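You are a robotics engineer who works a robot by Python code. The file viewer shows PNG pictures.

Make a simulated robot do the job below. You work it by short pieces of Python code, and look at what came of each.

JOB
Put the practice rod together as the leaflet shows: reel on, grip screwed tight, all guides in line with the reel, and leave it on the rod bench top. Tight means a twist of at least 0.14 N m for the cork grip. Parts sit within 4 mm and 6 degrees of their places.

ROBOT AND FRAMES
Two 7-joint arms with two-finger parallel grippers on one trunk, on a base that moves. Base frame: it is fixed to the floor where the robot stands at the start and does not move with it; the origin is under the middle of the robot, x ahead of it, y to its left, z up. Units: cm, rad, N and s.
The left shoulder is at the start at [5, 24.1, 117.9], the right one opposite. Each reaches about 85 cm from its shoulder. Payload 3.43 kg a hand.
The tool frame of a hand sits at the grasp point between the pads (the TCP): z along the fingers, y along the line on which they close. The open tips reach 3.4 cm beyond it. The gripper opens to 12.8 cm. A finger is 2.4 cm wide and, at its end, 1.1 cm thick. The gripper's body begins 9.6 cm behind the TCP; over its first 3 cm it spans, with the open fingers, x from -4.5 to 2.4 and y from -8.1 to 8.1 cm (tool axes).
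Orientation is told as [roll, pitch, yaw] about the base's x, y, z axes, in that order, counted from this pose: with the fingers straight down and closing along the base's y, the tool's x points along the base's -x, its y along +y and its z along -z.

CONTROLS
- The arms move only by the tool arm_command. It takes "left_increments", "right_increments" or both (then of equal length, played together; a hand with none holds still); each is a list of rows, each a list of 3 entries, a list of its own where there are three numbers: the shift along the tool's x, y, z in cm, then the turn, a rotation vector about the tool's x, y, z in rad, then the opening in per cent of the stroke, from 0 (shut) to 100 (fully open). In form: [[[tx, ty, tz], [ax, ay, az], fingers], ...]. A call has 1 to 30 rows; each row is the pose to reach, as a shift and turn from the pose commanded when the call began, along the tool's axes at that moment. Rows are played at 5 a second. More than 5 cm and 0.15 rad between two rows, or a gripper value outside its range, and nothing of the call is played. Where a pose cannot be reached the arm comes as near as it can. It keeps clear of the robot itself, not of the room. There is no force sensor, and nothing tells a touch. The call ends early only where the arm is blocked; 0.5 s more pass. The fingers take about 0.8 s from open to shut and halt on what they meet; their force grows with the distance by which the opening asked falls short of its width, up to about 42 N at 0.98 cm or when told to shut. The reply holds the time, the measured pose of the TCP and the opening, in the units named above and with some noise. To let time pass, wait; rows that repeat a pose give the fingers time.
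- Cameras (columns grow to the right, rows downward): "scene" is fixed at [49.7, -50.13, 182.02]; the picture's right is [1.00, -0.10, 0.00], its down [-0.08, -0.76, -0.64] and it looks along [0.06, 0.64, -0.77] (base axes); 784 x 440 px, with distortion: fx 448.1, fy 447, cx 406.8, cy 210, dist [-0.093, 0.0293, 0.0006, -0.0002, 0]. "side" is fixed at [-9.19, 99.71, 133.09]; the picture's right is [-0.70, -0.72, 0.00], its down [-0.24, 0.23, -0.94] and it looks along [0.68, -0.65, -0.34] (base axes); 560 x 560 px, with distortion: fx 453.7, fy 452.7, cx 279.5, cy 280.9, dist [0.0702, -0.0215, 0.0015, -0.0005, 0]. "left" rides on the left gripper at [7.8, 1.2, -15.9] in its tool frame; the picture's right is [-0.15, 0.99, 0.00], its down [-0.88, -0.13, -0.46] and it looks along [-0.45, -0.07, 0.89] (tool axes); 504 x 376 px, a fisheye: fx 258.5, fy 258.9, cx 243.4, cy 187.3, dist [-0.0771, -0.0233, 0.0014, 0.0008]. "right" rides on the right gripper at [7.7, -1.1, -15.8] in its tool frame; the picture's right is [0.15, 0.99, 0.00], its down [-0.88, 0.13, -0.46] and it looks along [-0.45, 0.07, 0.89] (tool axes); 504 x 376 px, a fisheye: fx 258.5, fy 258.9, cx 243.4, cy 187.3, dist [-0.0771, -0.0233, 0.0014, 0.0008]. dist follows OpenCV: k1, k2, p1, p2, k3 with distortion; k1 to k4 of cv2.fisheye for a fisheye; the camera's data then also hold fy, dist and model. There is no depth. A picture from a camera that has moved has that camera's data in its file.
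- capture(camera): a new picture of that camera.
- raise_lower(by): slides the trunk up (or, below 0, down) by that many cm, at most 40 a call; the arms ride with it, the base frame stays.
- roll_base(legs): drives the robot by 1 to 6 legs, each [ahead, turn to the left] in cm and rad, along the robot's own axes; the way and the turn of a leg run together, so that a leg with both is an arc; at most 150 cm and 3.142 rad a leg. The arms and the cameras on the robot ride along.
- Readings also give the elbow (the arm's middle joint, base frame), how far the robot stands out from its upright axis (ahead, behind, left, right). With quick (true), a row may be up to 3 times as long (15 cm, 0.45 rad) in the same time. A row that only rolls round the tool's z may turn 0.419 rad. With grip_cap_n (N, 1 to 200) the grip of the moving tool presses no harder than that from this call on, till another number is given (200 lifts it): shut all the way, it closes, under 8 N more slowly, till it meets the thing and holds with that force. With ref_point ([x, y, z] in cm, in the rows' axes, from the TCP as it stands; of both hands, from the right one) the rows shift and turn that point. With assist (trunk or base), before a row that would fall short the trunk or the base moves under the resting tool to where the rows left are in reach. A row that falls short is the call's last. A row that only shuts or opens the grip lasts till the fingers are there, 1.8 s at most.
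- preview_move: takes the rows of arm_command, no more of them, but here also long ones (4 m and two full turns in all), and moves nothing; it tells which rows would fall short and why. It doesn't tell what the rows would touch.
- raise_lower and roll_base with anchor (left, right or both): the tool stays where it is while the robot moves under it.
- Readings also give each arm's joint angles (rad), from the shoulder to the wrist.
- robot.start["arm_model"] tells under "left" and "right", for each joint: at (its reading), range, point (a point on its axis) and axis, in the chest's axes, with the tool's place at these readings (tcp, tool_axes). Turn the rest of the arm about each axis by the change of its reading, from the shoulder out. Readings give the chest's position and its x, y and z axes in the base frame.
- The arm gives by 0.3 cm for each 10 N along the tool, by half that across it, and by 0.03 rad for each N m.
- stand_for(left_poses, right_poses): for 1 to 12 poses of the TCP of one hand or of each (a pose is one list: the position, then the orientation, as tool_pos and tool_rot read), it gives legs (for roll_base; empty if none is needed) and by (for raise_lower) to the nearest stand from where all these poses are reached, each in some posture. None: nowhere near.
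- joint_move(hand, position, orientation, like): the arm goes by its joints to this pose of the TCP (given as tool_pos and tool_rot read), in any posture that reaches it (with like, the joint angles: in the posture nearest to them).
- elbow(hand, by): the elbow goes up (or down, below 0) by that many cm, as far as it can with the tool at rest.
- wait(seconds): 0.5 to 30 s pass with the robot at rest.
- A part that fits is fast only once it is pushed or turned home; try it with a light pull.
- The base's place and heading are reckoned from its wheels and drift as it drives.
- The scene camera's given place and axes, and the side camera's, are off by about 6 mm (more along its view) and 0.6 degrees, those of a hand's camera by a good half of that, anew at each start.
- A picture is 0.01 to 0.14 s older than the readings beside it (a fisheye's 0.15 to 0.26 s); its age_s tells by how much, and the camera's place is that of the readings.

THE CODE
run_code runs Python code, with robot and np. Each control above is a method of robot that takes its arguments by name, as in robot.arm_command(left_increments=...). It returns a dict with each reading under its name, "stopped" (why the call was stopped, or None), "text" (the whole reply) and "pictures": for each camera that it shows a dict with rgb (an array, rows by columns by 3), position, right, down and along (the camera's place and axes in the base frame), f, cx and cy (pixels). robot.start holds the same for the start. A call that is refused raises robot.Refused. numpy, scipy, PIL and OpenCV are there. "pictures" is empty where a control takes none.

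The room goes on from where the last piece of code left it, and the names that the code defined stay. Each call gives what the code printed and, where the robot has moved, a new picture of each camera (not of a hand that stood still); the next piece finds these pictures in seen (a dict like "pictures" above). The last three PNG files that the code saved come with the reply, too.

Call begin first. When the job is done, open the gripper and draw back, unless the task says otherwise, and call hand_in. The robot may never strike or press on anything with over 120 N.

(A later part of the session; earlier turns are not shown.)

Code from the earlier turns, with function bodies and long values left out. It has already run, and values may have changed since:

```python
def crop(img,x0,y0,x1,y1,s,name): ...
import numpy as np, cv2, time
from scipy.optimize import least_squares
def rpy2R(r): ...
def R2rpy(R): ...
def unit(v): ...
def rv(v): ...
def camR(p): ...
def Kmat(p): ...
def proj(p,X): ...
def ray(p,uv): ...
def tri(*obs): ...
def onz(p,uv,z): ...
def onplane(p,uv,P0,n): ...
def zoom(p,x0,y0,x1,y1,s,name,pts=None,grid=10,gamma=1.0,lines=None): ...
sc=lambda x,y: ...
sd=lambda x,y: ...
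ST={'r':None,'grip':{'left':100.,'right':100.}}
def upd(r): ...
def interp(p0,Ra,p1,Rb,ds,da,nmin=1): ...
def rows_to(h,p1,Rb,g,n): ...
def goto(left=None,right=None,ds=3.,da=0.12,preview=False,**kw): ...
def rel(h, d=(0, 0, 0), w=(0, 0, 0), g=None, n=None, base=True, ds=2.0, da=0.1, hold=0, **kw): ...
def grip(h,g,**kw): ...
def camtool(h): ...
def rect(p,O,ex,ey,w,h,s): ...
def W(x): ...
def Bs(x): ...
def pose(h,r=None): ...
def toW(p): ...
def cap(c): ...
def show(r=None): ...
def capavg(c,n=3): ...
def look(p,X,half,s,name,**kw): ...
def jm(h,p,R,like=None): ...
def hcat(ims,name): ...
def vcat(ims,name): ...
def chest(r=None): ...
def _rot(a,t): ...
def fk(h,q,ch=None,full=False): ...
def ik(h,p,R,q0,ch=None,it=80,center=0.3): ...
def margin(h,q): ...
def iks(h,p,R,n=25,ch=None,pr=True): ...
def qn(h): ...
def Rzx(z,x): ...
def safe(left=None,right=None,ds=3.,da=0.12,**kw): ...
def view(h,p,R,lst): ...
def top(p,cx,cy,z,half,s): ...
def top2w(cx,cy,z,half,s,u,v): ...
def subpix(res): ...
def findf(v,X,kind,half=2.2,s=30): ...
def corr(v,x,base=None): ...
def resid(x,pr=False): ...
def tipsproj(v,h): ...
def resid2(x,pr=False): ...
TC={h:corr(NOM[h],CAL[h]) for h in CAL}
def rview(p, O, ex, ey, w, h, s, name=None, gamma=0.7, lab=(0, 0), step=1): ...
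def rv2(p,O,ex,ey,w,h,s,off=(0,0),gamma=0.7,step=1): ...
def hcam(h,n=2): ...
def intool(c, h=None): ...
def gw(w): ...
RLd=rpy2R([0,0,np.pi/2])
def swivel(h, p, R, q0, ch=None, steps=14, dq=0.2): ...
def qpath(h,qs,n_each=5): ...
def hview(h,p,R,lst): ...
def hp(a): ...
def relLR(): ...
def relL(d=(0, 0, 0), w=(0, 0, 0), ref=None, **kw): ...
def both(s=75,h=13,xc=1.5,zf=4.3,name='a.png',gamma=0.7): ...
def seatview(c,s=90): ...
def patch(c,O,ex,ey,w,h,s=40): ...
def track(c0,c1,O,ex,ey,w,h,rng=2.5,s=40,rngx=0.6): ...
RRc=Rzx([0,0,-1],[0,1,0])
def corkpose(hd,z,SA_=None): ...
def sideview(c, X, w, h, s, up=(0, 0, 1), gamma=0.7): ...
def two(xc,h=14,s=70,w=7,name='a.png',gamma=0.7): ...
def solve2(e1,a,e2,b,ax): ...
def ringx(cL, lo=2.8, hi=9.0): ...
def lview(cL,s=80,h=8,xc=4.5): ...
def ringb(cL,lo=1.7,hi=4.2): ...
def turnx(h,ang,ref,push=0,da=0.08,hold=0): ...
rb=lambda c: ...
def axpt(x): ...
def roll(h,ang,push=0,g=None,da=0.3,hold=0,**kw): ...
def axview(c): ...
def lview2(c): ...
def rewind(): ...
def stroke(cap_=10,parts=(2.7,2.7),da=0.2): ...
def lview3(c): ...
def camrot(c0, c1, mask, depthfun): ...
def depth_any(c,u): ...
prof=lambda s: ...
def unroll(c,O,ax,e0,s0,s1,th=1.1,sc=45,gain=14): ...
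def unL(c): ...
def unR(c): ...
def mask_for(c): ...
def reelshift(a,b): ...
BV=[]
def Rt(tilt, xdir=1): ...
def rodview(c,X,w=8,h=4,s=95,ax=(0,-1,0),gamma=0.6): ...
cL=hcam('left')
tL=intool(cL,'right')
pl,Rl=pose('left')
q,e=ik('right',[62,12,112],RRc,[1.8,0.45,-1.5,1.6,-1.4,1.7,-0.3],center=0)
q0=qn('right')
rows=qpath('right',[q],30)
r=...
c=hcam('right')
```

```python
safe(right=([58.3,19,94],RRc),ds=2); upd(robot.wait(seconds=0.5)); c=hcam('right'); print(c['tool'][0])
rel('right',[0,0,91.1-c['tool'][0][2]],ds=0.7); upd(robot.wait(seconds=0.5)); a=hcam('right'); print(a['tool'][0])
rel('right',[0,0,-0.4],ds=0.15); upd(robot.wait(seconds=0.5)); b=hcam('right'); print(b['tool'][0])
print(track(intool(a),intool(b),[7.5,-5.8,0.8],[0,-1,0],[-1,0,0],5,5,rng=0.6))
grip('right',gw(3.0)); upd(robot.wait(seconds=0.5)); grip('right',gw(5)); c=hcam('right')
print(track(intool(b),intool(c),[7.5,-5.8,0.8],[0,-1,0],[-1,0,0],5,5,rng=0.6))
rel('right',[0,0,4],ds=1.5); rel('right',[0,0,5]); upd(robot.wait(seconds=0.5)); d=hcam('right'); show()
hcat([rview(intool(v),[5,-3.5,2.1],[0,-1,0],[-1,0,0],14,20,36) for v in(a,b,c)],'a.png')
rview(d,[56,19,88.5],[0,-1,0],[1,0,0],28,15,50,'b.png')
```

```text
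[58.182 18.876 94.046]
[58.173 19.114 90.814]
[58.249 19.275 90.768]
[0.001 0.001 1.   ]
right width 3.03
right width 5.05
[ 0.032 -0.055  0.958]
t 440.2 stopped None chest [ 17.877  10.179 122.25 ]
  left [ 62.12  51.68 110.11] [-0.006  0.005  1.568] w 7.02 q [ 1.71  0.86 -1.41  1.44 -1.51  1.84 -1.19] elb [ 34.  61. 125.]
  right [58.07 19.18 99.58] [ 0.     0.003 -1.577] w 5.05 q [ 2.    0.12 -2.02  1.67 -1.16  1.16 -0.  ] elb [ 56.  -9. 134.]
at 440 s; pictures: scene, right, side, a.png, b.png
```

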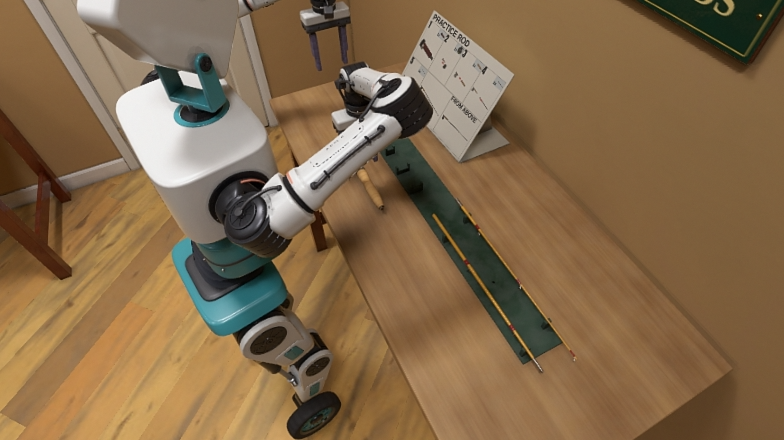

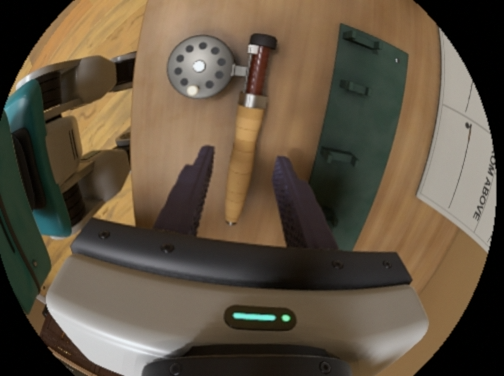

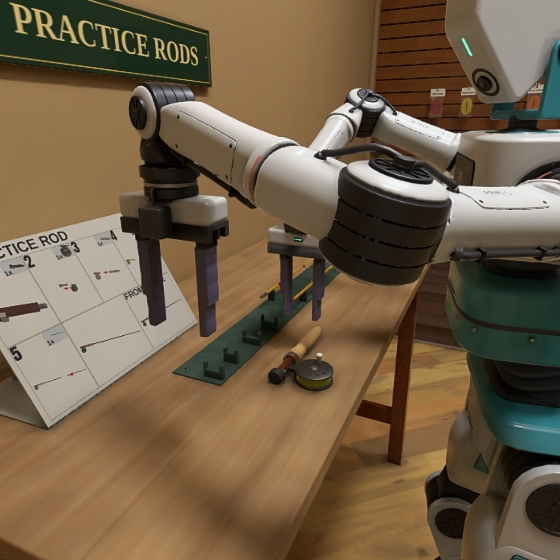

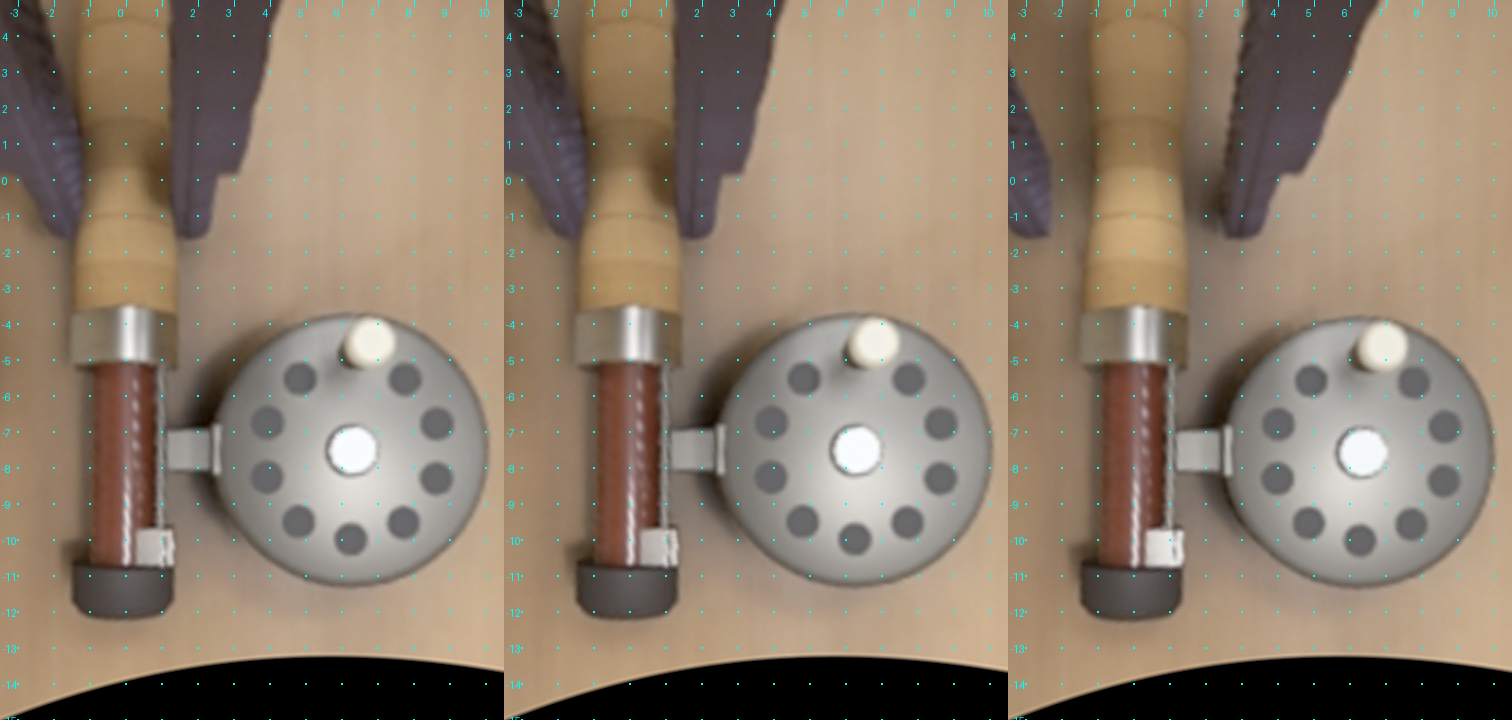

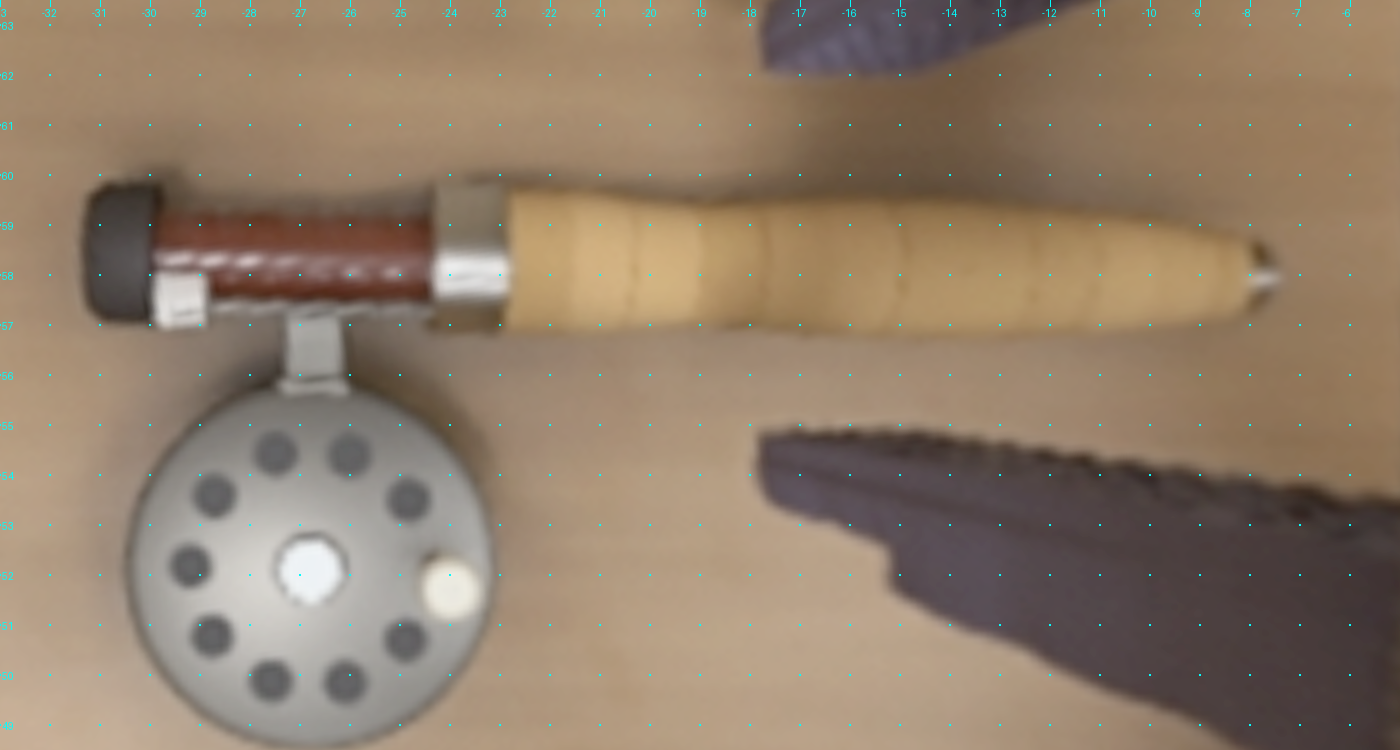

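```python
HAND=dict(p=np.array([58.11,14.3,88.52]),a=unit([-0.019,-1,0]))
safe(right=([64,0,104],Rt(-0.2),gw(3)))
RB=Rt(-0.52); PB=np.array([68.55,-11.0,90.35])
safe(right=(PB-RB[:,2]*7.5,RB),ds=2); upd(robot.wait(seconds=0.5)); show()
c=hcam('right'); BV.append(c); print(c['tool'][0]+c['tool'][1][:,2]*7.5)
vcat([rview(intool(c),[3,0,7.5],[-1,0,0],[0,1,0],22,6,65),rview(c,[68.5,-8,90.35],[0,-1,0],[1,0,0],22,5,65),rview(BV[0],[68.5,-8,90.35],[0,-1,0],[1,0,0],22,4,65)],'a.png')
```

```text
t 444.4 stopped None chest [ 17.804  10.186 121.61 ]
  left [ 62.12  51.68 110.11] [-0.006  0.005  1.568] w 7.02 q [ 1.72  0.86 -1.41  1.43 -1.51  1.85 -1.19] elb [ 35.  61. 125.]
  right [ 64.75 -11.11  97.05] [ 0.523 -0.001 -1.576] w 3.02 q [ 1.97  1.25 -2.19  2.4  -2.2   1.24 -0.09] elb [ 44. -38. 125.]
[ 68.457 -11.104  90.5  ]
at 444 s; pictures: scene, right, side, a.png
```

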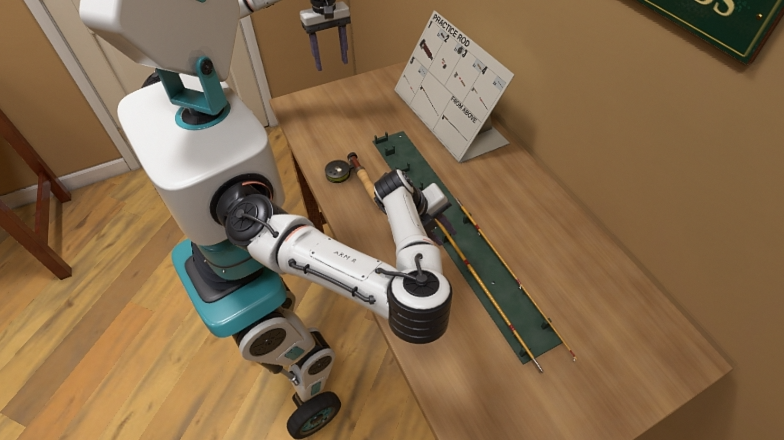

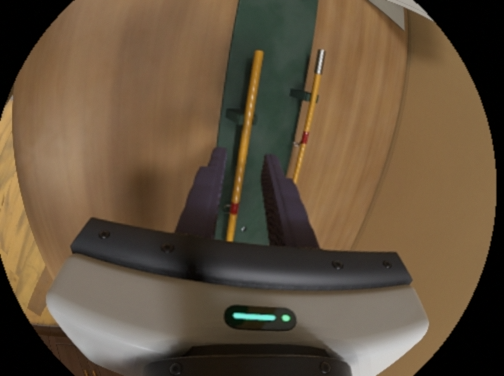

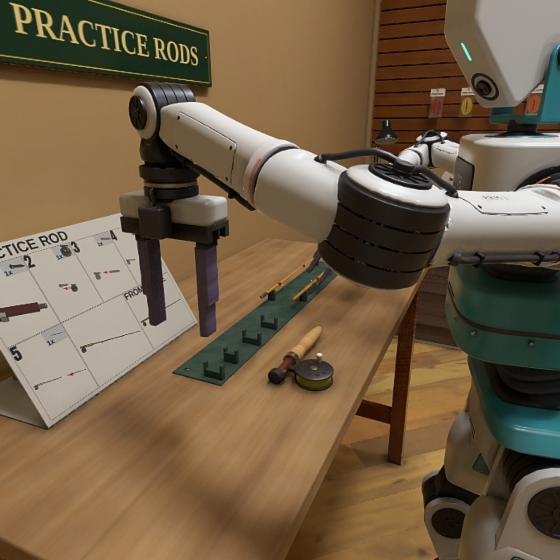

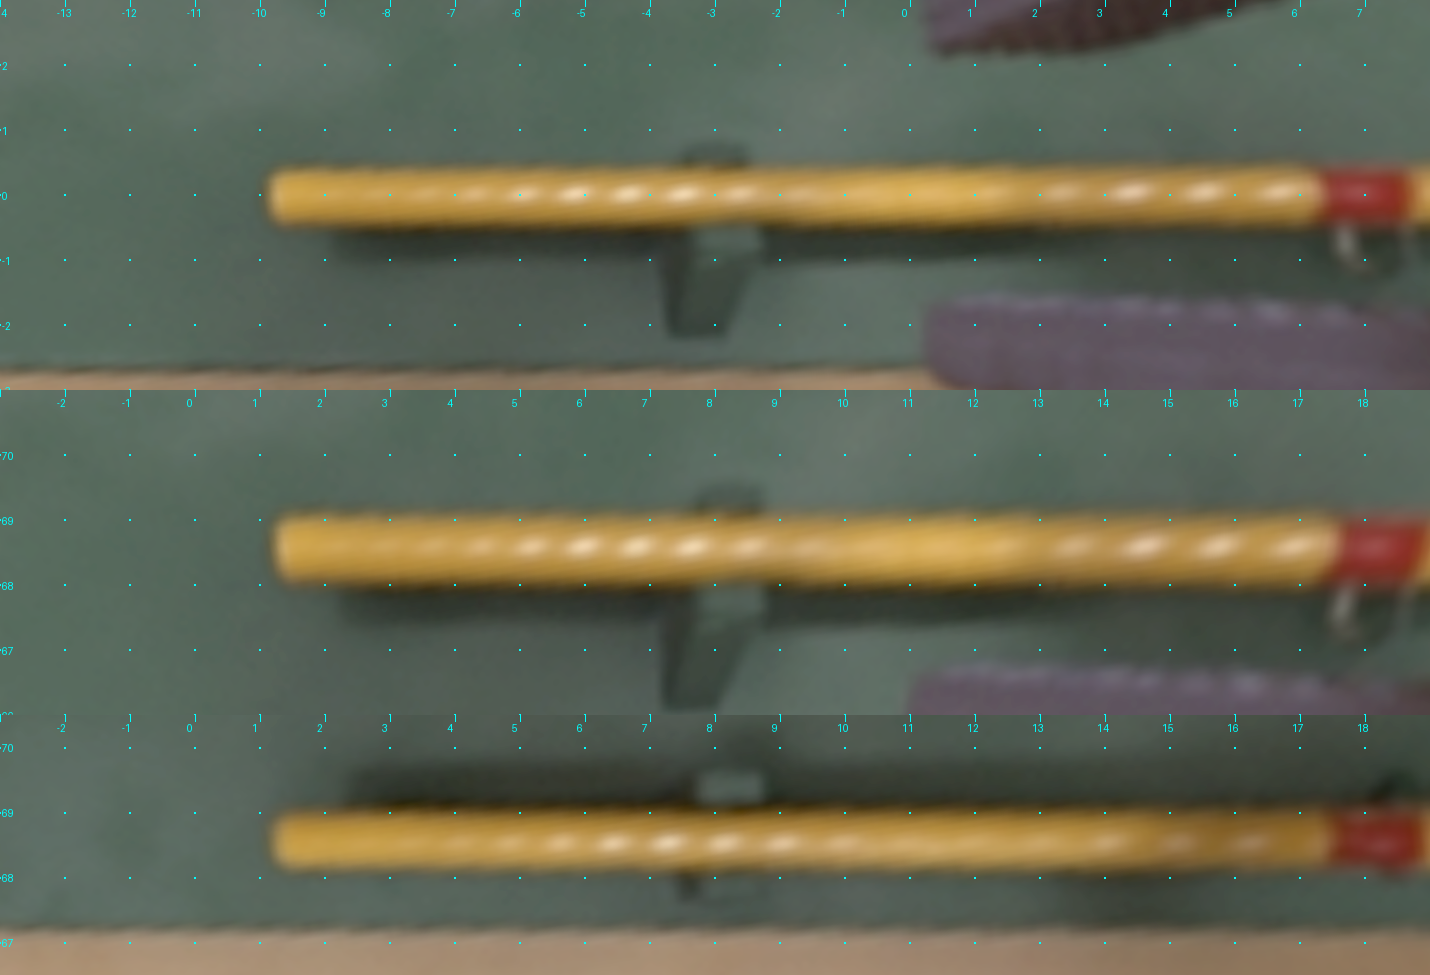

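```python
rel('right',[0,0,5.15],base=False,ds=1); upd(robot.wait(seconds=0.5)); a=hcam('right'); print(a['tool'][0]+a['tool'][1][:,2]*2.5)
def yc(c,x0,x1,z,rng=1.2):
    # sideways centre of the yellow blank in the tool frame
    a=rect(intool(c),np.array([x0,-rng,z]),np.array([1.,0,0]),np.array([0,1.,0]),x1-x0,2*rng,50).astype(float).mean(1)
    w=np.clip(a[:,0]-a[:,2]-60,0,40); return round(float(rng-(np.arange(len(w))@w/w.sum())/50),3),round(w.sum()/40/50,2)
y=yc(a,4,6,2.5); print(y,yc(a,8,9.3,2.5))
if abs(y[0])>0.05: rel('right',[0,y[0],0],base=False)
grip('right',0,grip_cap_n=38); upd(robot.wait(seconds=0.5)); b=hcam('right')
rel('right',[0,0,2],ds=0.7); rel('right',[0,0,8],ds=1.5); upd(robot.wait(seconds=0.5)); c=hcam('right'); show()
vcat([rview(intool(v),[1,0,2.5],[-1,0,0],[0,1,0],22,5,65) for v in(a,b,c)],'a.png')
```

```text
[ 68.785 -11.062  90.499]
(-0.253, np.float64(0.68)) (-0.255, np.float64(0.75))
right width 0.65
t 451.6 stopped None chest [ 17.825  10.103 122.09 ]
  left [ 62.12  51.68 110.12] [-0.006  0.005  1.568] w 7.02 q [ 1.71  0.86 -1.41  1.44 -1.51  1.84 -1.19] elb [ 35.  61. 125.]
  right [ 67.22 -11.16 102.57] [ 0.522 -0.002 -1.576] w 0.65 q [ 1.96  1.26 -1.96  2.33 -2.01  1.33 -0.24] elb [ 44. -39. 126.]
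at 452 s; pictures: scene, right, side, a.png
```

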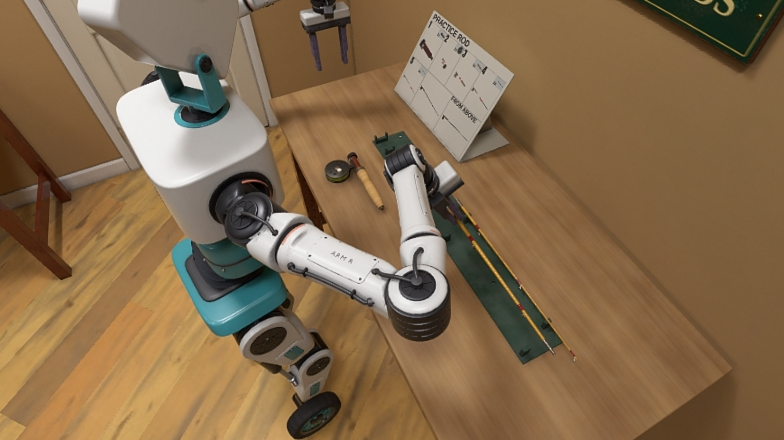

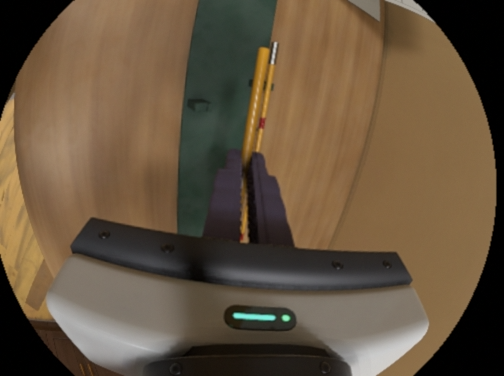

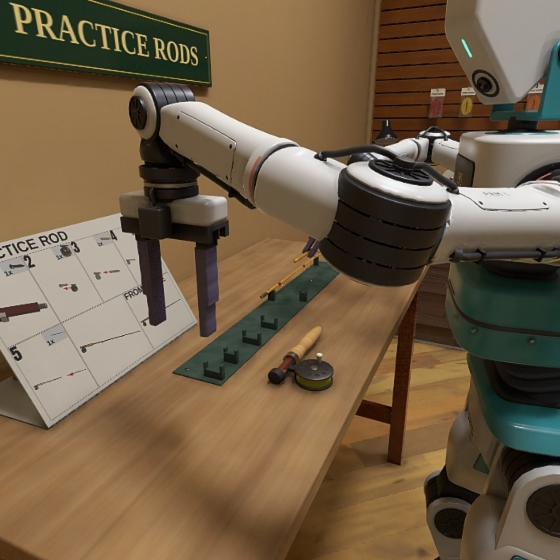

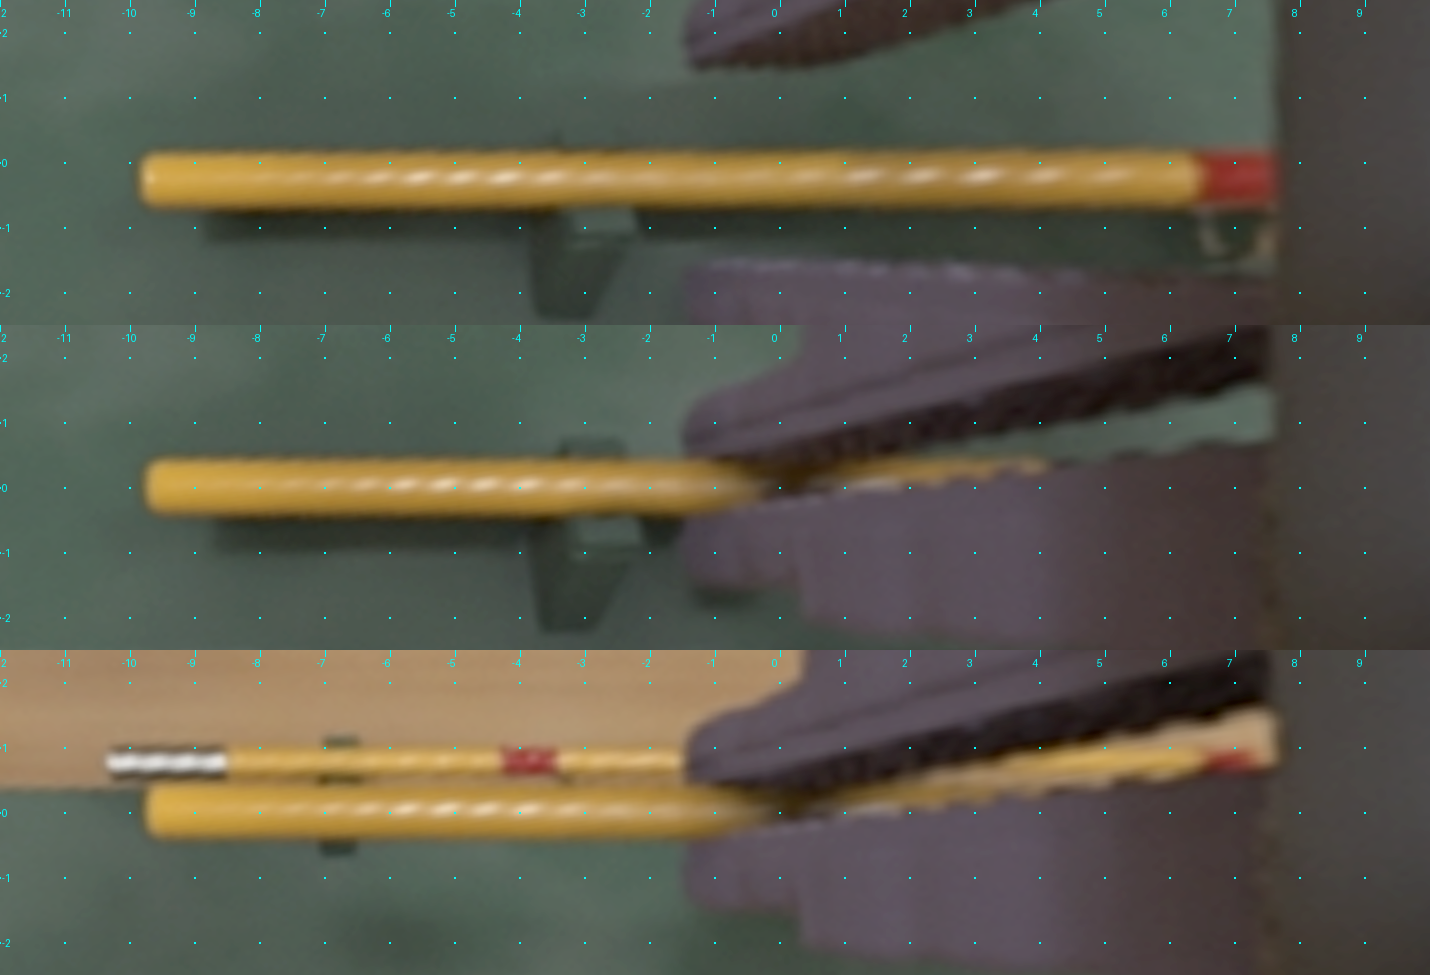

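```python
def rodpose(P,tilt,zc=2.5,xdir=1):
    R=Rt(tilt,xdir); return np.array(P,float)-R[:,2]*zc,R
PI_=np.array([58.,2,109])
for tl in (0,0.5,1.0,1.25):
    p,R=rodpose(PI_,tl); q,e=ik('right',p,R,[2.0,0.6,-1.8,1.5,-1.0,1.6,-0.4],center=0.1); print(tl,q,round(e,4),fk('right',q,full=True)[2][3].round(0))
def campose(h,cam,z,x=(0,0,1)):
    R=Rzx(z,x); return np.array(cam,float)-R@TC[h]['position'],R
G=PI_+[0,-8.1,0]
pLv,RLv2=campose('left',G+[-8,7.5,0],[1,-1,0]); print(pLv); iks('left',pLv,RLv2,n=12)
```

```text
0 [ 2.089  0.744 -1.735  2.006 -1.149  1.588 -0.136] 0.0 [ 52. -27. 134.]
0.5 [ 1.982  0.613 -1.856  1.548 -0.79   1.771 -0.45 ] 0.0 [ 55. -24. 132.]
1.0 [ 1.866  0.384 -2.141  1.076 -0.395  2.007 -0.726] 0.058 [ 57. -17. 130.]
1.25 [ 1.755  0.223 -2.345  0.767 -0.161  2.007 -0.851] 0.3629 [ 58. -12. 126.]
[ 62.118  -8.998 101.574]
   left [ 0.79  0.   -1.55  1.68 -0.66 -0.65 -1.71] margin 0.40 elbow [ 40.  37. 100.] wrist [ 45.   8. 102.]
   left [ 0.77  0.   -1.54  1.68  2.49  0.64  1.4 ] margin 0.38 elbow [ 40.  37. 100.] wrist [ 45.   8. 102.]
   left [-0.08 -0.4  -0.76  1.68 -2.69  0.44 -0.77] margin 0.00 elbow [20. 21. 94.] wrist [ 45.   8. 102.]
at 452 s; pictures: none, as the robot has not moved
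```

```python
safe(right=rodpose([62,-4,109],0)); safe(right=rodpose(PI_,0.7)); show()
safe(left=([64,46,108],Rzx([0.95,-0.3,0],[0,0,1]),gw(1))); show()
safe(left=([pLv[0],22,104],RLv2)); show()
```

```text
off right [0.246 0.367 0.2  ] 0.003
off right [ 0.04  -0.115 -0.292] 0.004
t 454.8 stopped None chest [ 17.864  10.173 122.02 ]
  left [ 62.11  51.69 110.1 ] [-0.005  0.003  1.566] w 7.02 q [ 1.71  0.86 -1.41  1.43 -1.51  1.84 -1.19] elb [ 34.  61. 125.]
  right [ 59.65   1.88 110.62] [-0.698  0.003 -1.572] w 0.65 q [ 1.86  0.56 -1.81  1.37 -0.72  1.92 -0.5 ] elb [ 56. -22. 129.]
t 459.0 stopped None chest [ 17.884  10.198 122.09 ]
  left [ 63.94  46.15 108.07] [-1.951  1.571  0.888] w 1.01 q [-0.12  1.12 -0.14  2.14 -0.13 -0.06 -1.96] elb [ 12.  62. 108.]
  right [ 59.67   1.86 110.58] [-0.699  0.002 -1.571] w 0.65 q [ 1.87  0.56 -1.83  1.37 -0.71  1.9  -0.51] elb [ 56. -22. 130.]
t 461.3 stopped None chest [ 17.875  10.201 122.08 ]
  left [ 61.87  21.99 104.03] [ 1.081  1.57  -2.846] w 1.01 q [ 0.5   0.9  -1.    2.13 -0.24 -0.04 -2.01] elb [ 24.  60. 104.]
  right [ 59.64   1.89 110.6 ] [-0.699  0.002 -1.571] w 0.65 q [ 1.87  0.56 -1.83  1.37 -0.71  1.9  -0.51] elb [ 56. -22. 130.]
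at 461 s; pictures: scene, right, left, side
```

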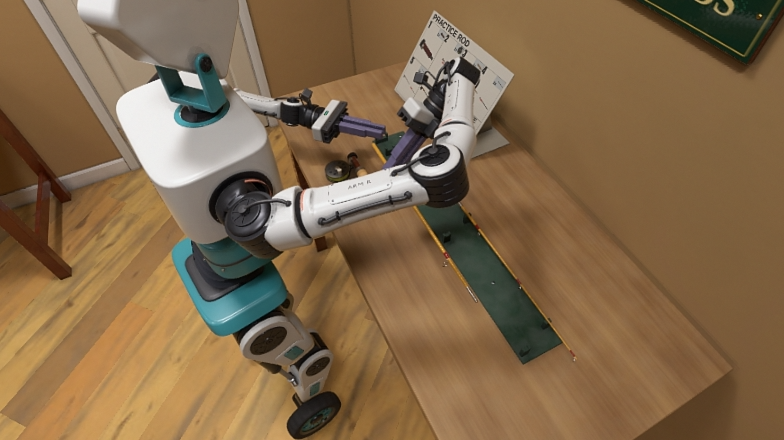

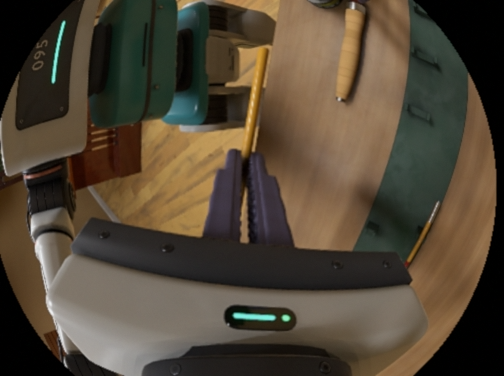

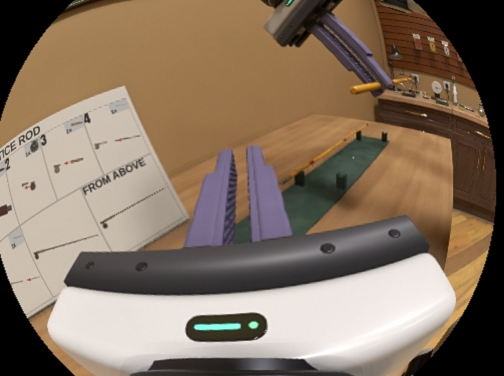

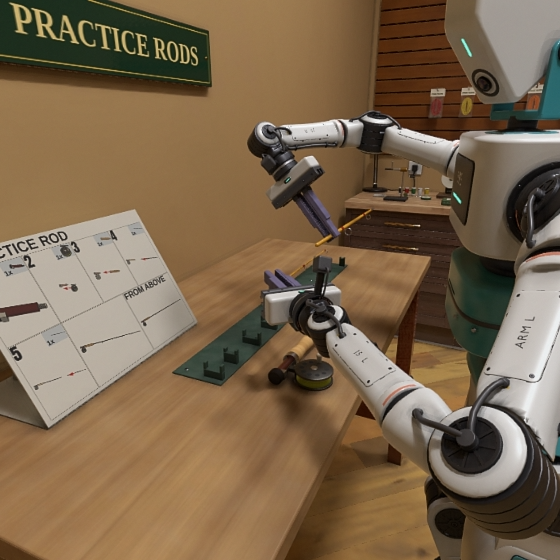

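```python
safe(left=([pLv[0],18,101.3],RLv2)); safe(left=([pLv[0],3,101.3],RLv2),ds=2); show()
if W(ST['r']['left_elbow'])[2]>97 or W(ST['r']['left_elbow'])[0]<34:
    safe(left=([pLv[0],pLv[1],101.3],RLv2),ds=2); upd(robot.wait(seconds=0.5)); show()
GV=[]
c=hcam('left',4); t=intool(c,'right'); GV.append(t); print(t['position'])
look(t,[-8.1,0,3.2],(60,45),11,'a.png',gamma=0.7)
```

```text
off left [ 0.293 -0.102  0.02 ] 0.003
t 464.2 stopped None chest [ 17.875  10.201 122.09 ]
  left [ 62.41   2.9  101.32] [0.399 1.569 2.752] w 1.01 q [ 0.5   0.32 -1.19  1.94 -0.34 -0.38 -2.25] elb [31. 45. 96.]
  right [ 59.64   1.89 110.6 ] [-0.699  0.002 -1.571] w 0.65 q [ 1.87  0.56 -1.83  1.37 -0.71  1.9  -0.51] elb [ 56. -22. 130.]
t 466.3 stopped None chest [ 17.884  10.198 122.09 ]
  left [ 62.12  -9.1  101.3 ] [ 1.17   1.57  -2.752] w 1.01 q [ 0.45 -0.06 -1.25  1.67 -0.52 -0.46 -2.26] elb [33. 34. 95.]
  right [ 59.65   1.88 110.6 ] [-0.699  0.002 -1.571] w 0.65 q [ 1.87  0.56 -1.83  1.37 -0.71  1.9  -0.51] elb [ 56. -22. 130.]
[-0.723 -6.252  7.71 ]
at 466 s; pictures: scene, left, side, a.png
```

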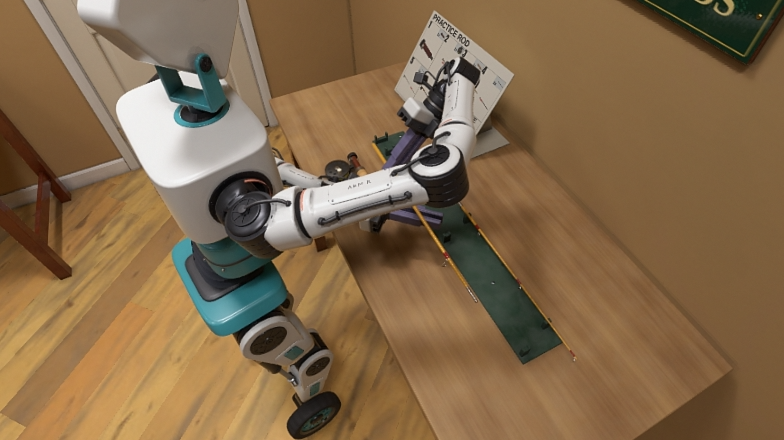

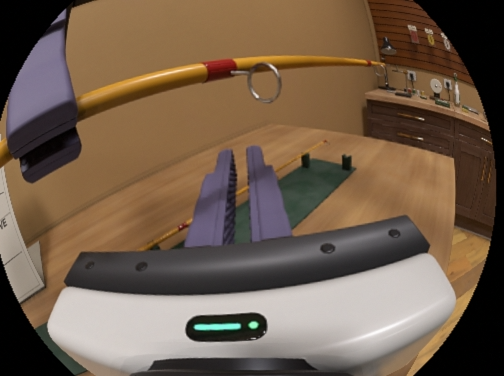

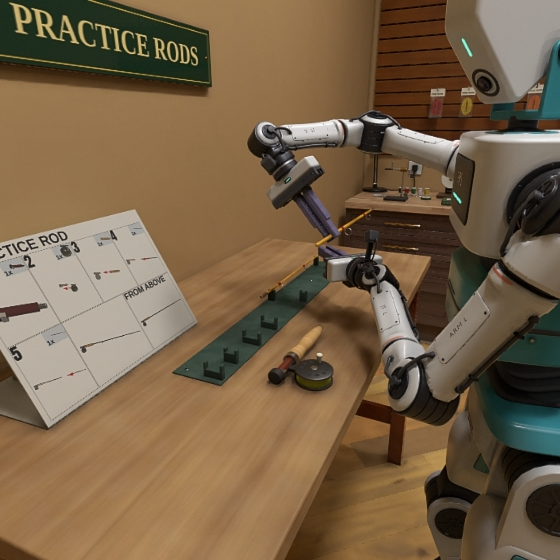

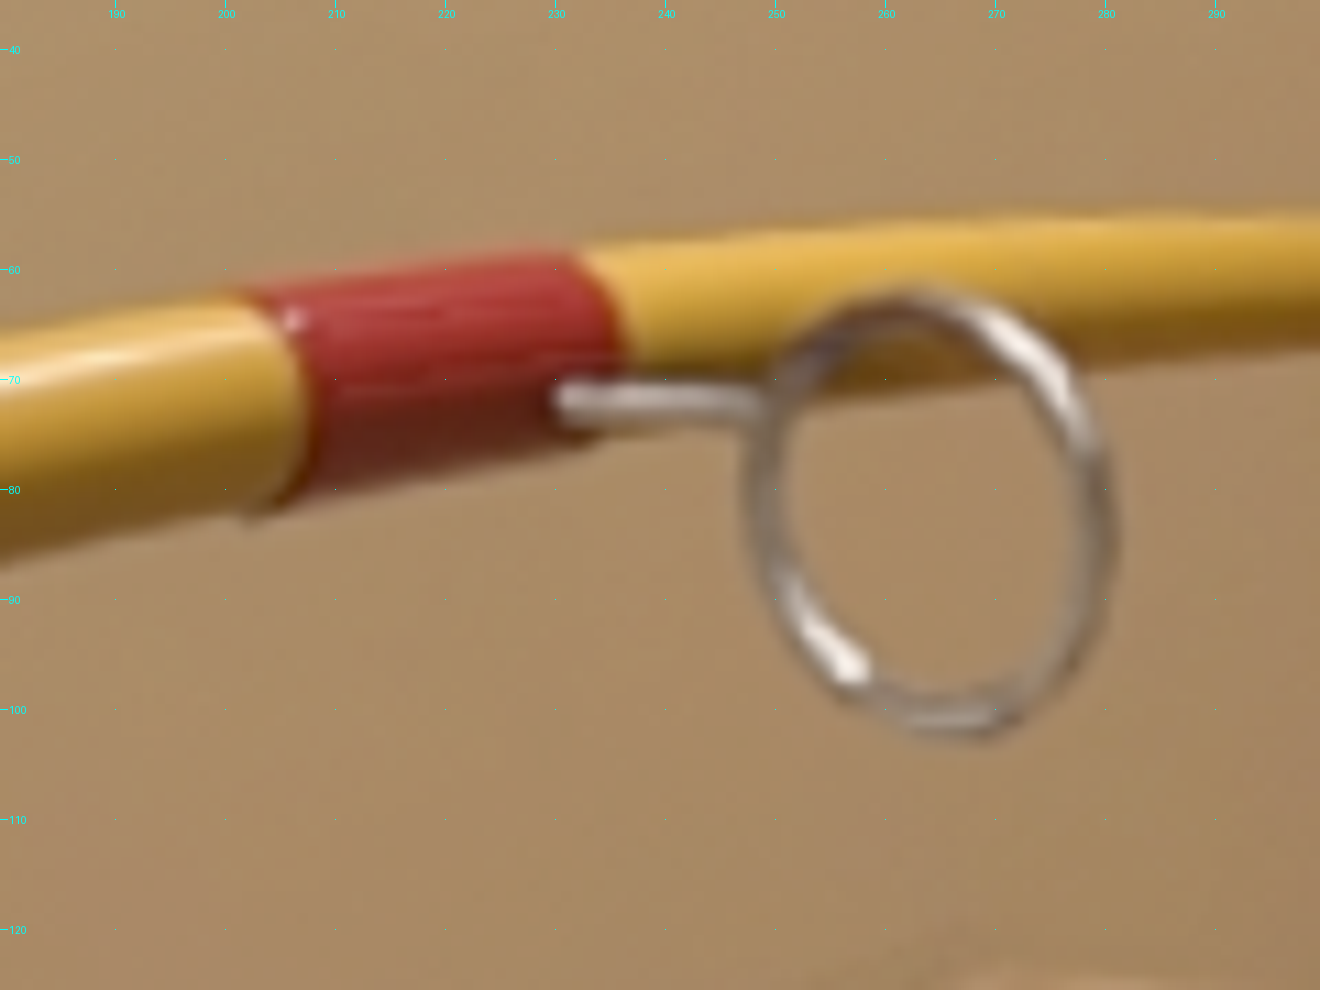

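```python
for a_ in (0.15,-0.45,-0.45):
    if turnx('right',a_,[0,0,2.5]) is None: continue
    c=hcam('left',4); t=intool(c,'right'); GV.append(t); print(t['position'])
from scipy.ndimage import map_coordinates
from scipy.optimize import minimize
def samp(img,uv): return map_coordinates(img,[uv[:,1],uv[:,0]],order=1,mode='nearest')
def chans(t):
    a=t['rgb'].astype(float)+1
    return cv2.GaussianBlur((a[...,0]-a[...,2])/(a[...,0]+a[...,2]),(0,0),0.6)
def frame_for(t,P,ax):
    ax=unit(ax); d=np.array(P)-t['position']; d=unit(d-(d@ax)*ax); return d,np.cross(ax,d)
def blank_offset(t,P,ax,r,ss,rng=0.5):
    # sideways offset of the blank (across the view) and its apparent radius, per station
    sat=chans(t); ax=unit(ax); out=[]
    for s_ in ss:
        Q=np.array(P)+ax*s_; d,e=frame_for(t,Q,ax); o=np.arange(-r-rng,r+rng,0.005)
        pr=np.mean([samp(sat,proj(t,Q+ax*k+o[:,None]*e)) for k in np.linspace(-0.25,0.25,7)],0)
        g=np.gradient(cv2.GaussianBlur(pr[:,None],(0,0),4).ravel()); i0=np.argmax(g); i1=np.argmin(g)
        out.append((s_,(o[i0]+o[i1])/2,(o[i1]-o[i0])/2))
    return np.array(out)
def ring_pts(C,ax,r,n=60):
    ax=unit(ax); e0=unit(np.cross(ax,[0.3,0.2,1])); e1=np.cross(ax,e0); th=np.linspace(0,2*np.pi,n,endpoint=False)
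    return np.array(C)+r*(np.cos(th)[:,None]*e0+np.sin(th)[:,None]*e1)
def fit_ring(t,C0,ax,r0,rng=0.6,step=0.04):
    sat=chans(t); d=unit(np.array(C0)-t['position']); _,e=frame_for(t,C0,ax); f=np.cross(d,e)
    def cost(x,rr=None):
        C=np.array(C0)+x[0]*e+x[1]*f; r=x[2]
        return samp(sat,proj(t,ring_pts(C,ax,r))).mean()-0.5*(samp(sat,proj(t,ring_pts(C,ax,r+0.16))).mean()+samp(sat,proj(t,ring_pts(C,ax,r-0.16))).mean())
    g=np.arange(-rng,rng,step); best=min(((cost([a,b,r0]),a,b) for a in g for b in g))
    s=minimize(cost,[best[1],best[2],r0],method='Nelder-Mead',options=dict(xatol=1e-3,fatol=1e-6,initial_simplex=np.array([best[1],best[2],r0])+np.r_[np.zeros((1,3)),np.eye(3)*0.03]))
    return np.array(C0)+s.x[0]*e+s.x[1]*f,s.x[2],s.fun
ims=[]; RES=[]
for t in GV:
    C,r,f=fit_ring(t,[-8.1,-0.4,3.8],[1,0,0],0.7,rng=0.9,step=0.06); bo=blank_offset(t,[0,0,2.5],[1,0,0],0.4,[-3,-4,-5,-5.8,-13,-15])
    print(C,round(r,3),round(f,3)); print(bo.T); RES.append((C,r,bo))
    ims.append(look(t,[-8.1,0,3.2],(50,38),7,None,gamma=0.7,pts=proj(t,ring_pts(C,[1,0,0],r,12))))
vcat([hcat(ims[:2],None),hcat(ims[2:],None)],'a.png')
```

```text
[-0.666 -5.277  8.534]
[-0.65  -7.345  5.708]
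[-0.588 -8.086  2.202]
[-8.401 -0.697  3.922] 0.766 -0.172
[[ -3.     -4.     -5.     -5.8   -13.    -15.   ]
 [ -0.01   -0.045  -0.045  -0.045  -0.08   -0.085]
 [  0.235   0.275   0.275   0.275   0.325   0.31 ]]
[-7.655  0.072  3.587] 0.674 -0.094
[[ -3.     -4.     -5.     -5.8   -13.    -15.   ]
 [  0.095   0.06    0.063   0.063   0.038   0.04 ]
 [  0.235   0.275   0.278   0.278   0.313   0.305]]
[-8.343 -0.617  3.96 ] 0.766 -0.151
[[ -3.     -4.     -5.     -5.8   -13.    -15.   ]
 [  0.135   0.1     0.108   0.113   0.11    0.115]
 [  0.235   0.275   0.273   0.273   0.315   0.3  ]]
[-8.281 -0.611  3.966] 0.773 -0.089
[[ -3.     -4.     -5.     -5.8   -13.    -15.   ]
 [  0.2     0.17    0.17    0.173   0.138   0.138]
 [  0.235   0.275   0.275   0.273   0.318   0.303]]
at 472 s; pictures: scene, right, left, side, a.png
```

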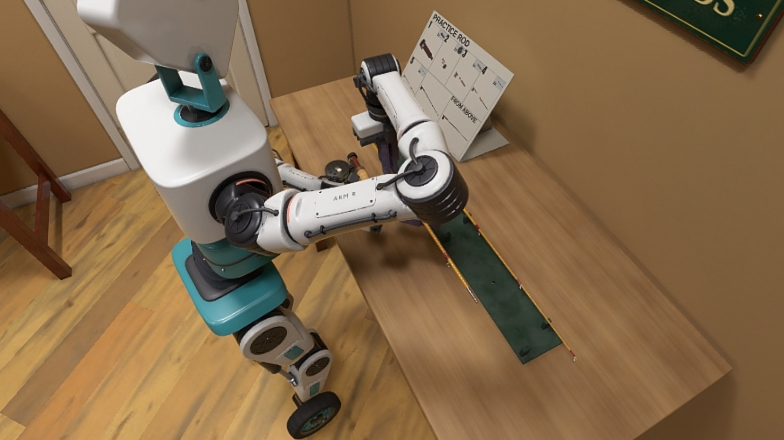

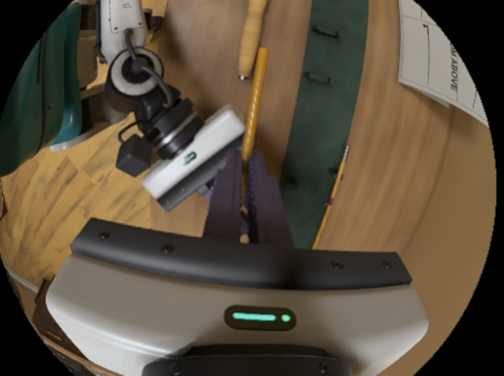

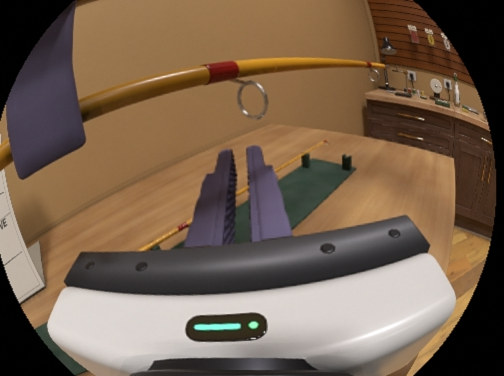

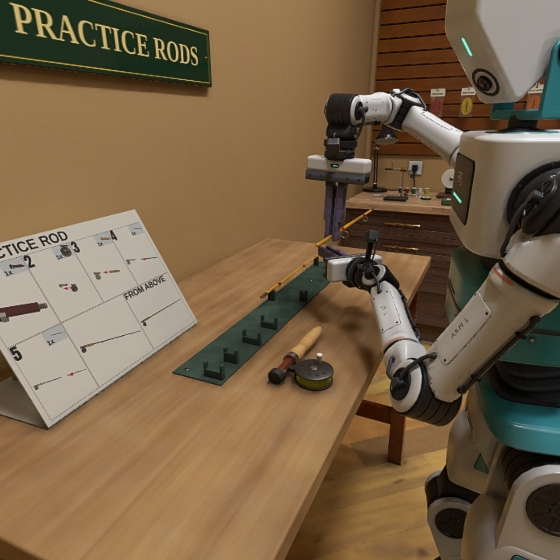

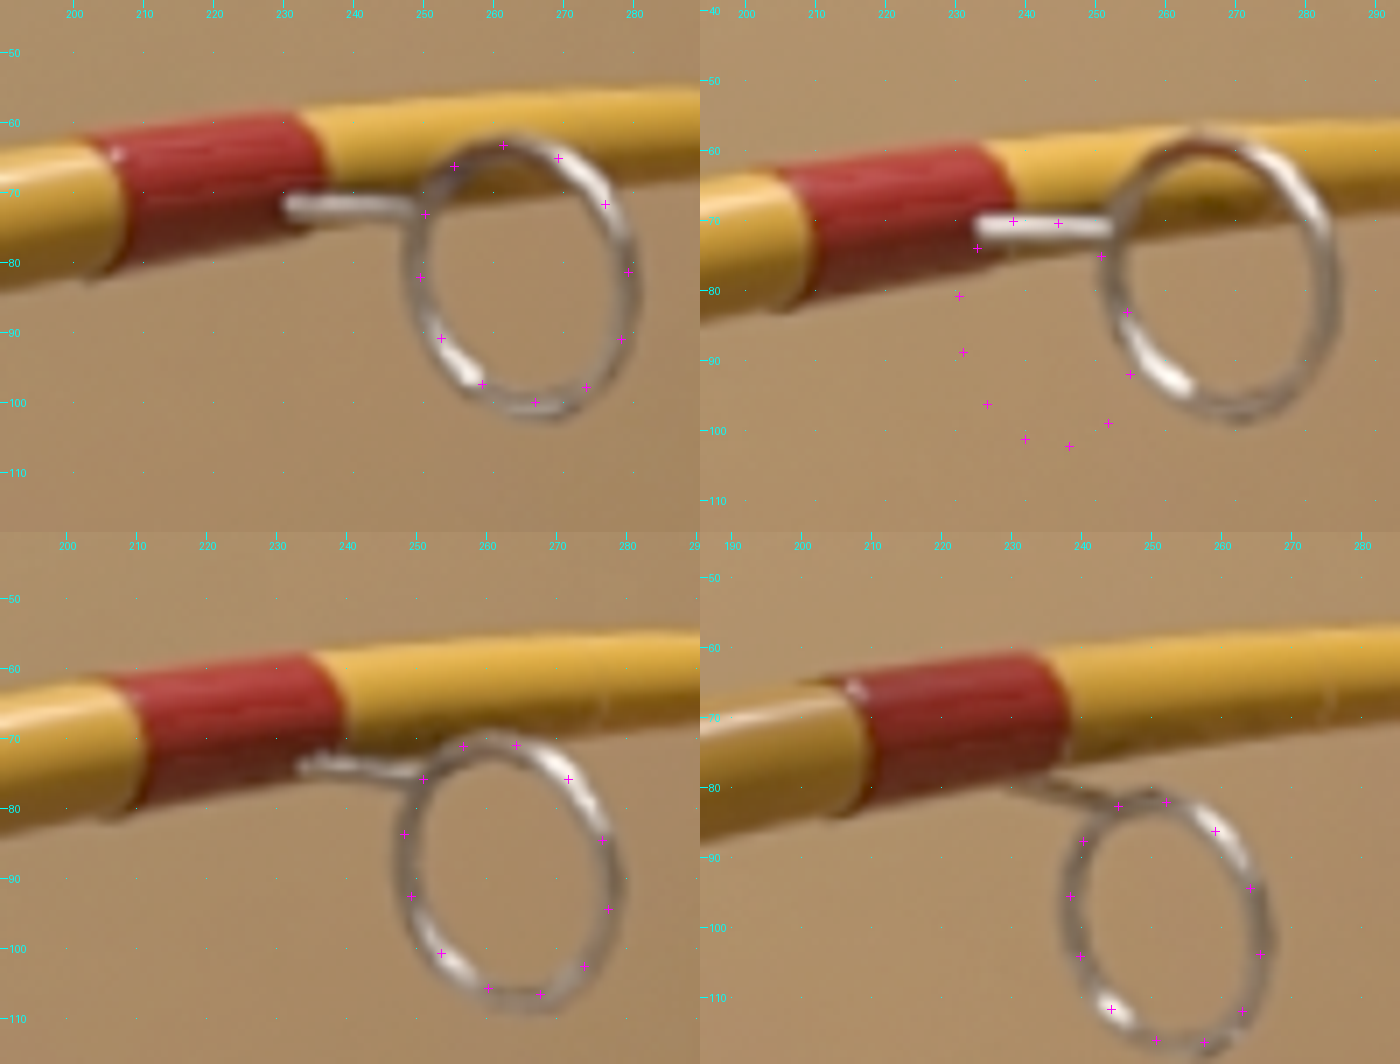

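```python
def blank_offset(t,P,ax,r,ss,rng=0.35):
    img=t['rgb'].astype(float); ax=unit(ax); out=[]
    for s_ in ss:
        Q=np.array(P)+ax*s_; d,e=frame_for(t,Q,ax); o=np.arange(-r-rng-0.1,r+rng+0.1,0.005)
        pr=np.mean([np.stack([samp(img[...,j],proj(t,Q+ax*k+o[:,None]*e)) for j in range(3)],1) for k in np.linspace(-0.3,0.3,9)],0)
        b=pr[:,2]; mid=len(o)//2; edges=[]
        for sl,sg in((slice(0,mid),1),(slice(len(o),mid,-1),-1)):
            v=b[sl]; oo=o[sl]; bg=v[:15].mean(); dev=np.abs(v-bg); i=np.argmax(dev>10); pk=dev[i:i+int(0.12/0.005)].max(); j=np.argmax(dev>pk/2); edges.append(oo[j])
        out.append((s_,np.mean(edges),(edges[1]-edges[0])/2))
    return np.array(out)
def solve_guide(views,P,ax,e0,e1,sg,r_blank,ss,C0,r0,rng=0.3,ret=False):
    # returns angle of the ring's centre from e0 towards e1, about the blank's axis
    rows=[];ims=[]
    for t in views:
        C,r,f=fit_ring(t,C0,ax,r0,rng=rng,step=0.04); bo=blank_offset(t,P,ax,r_blank,ss)
        b=np.polyval(np.polyfit(bo[:,0],bo[:,1],1),sg) if len(ss)>1 else bo[0,1]
        Q=np.array(P)+unit(ax)*sg; d,e=frame_for(t,Q,ax); cam=t['position']-Q; D=-(cam@d)
        c=((C-t['position'])@e)/((C-t['position'])@d)*D
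        rows.append((d,e,D,c-b)); print('  ring',C,round(r,3),round(f,3),'blank',bo[:,1].round(3),bo[:,2].round(2),'off %.3f'%(c-b),'view %.1f'%np.degrees(np.arctan2(-d@e1,-d@e0)))
        ed=np.array([np.array(P)+unit(ax)*s_+e*(o_+k*w_) for s_,o_,w_ in bo for k in(-1,1)])
        ims.append(look(t,Q+0.7*(C-Q),(62,38),6,None,gamma=0.7,pts=np.r_[proj(t,ring_pts(C,ax,r,12)),proj(t,ed)]))
    def f(x):
        v=x[0]*(np.cos(x[1])*np.array(e0)+np.sin(x[1])*np.array(e1)); return [(v@e)/(D+v@d)*D-o for d,e,D,o in rows]
    v0=np.array(C0)-P; s=least_squares(f,[np.hypot(v0@e0,v0@e1),np.arctan2(v0@e1,v0@e0)])
    print('r %.3f angle %.2f deg'%(s.x[0],np.degrees(s.x[1])),'res',s.fun.round(3))
    vcat([hcat(ims[i:i+2],None) for i in range(0,len(ims),2)],'a.png'); return s.x
gb=solve_guide(GV,np.array([0,0,2.5]),[1,0,0],np.array([0,0,1.]),np.array([0,-1.,0]),-8.3,0.42,[-5,-5.8,-12.5,-14],[-8.35,-0.65,3.95],0.77)
```

```text
ring [-8.384 -0.709  3.93 ] 0.764 -0.173 blank [-0.182 -0.18  -0.162 -0.155] [0.42 0.43 0.43 0.42] off 0.959 view 50.2
  ring [-8.336 -0.588  3.989] 0.773 -0.14 blank [-0.075 -0.072 -0.045 -0.04 ] [0.43 0.42 0.43 0.42] off 0.724 view 41.2
  ring [-8.332 -0.626  3.963] 0.764 -0.151 blank [-0.03  -0.025  0.023  0.023] [0.42 0.42 0.43 0.43] off 1.283 view 66.4
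  ring [-8.297 -0.6    3.972] 0.774 -0.089 blank [0.068 0.058 0.053 0.05 ] [0.39 0.4  0.43 0.43] off 1.543 view 92.1
r 1.515 angle 18.05 deg res [-0.002 -0.004  0.012 -0.007]
at 472 s; pictures: a.png
```

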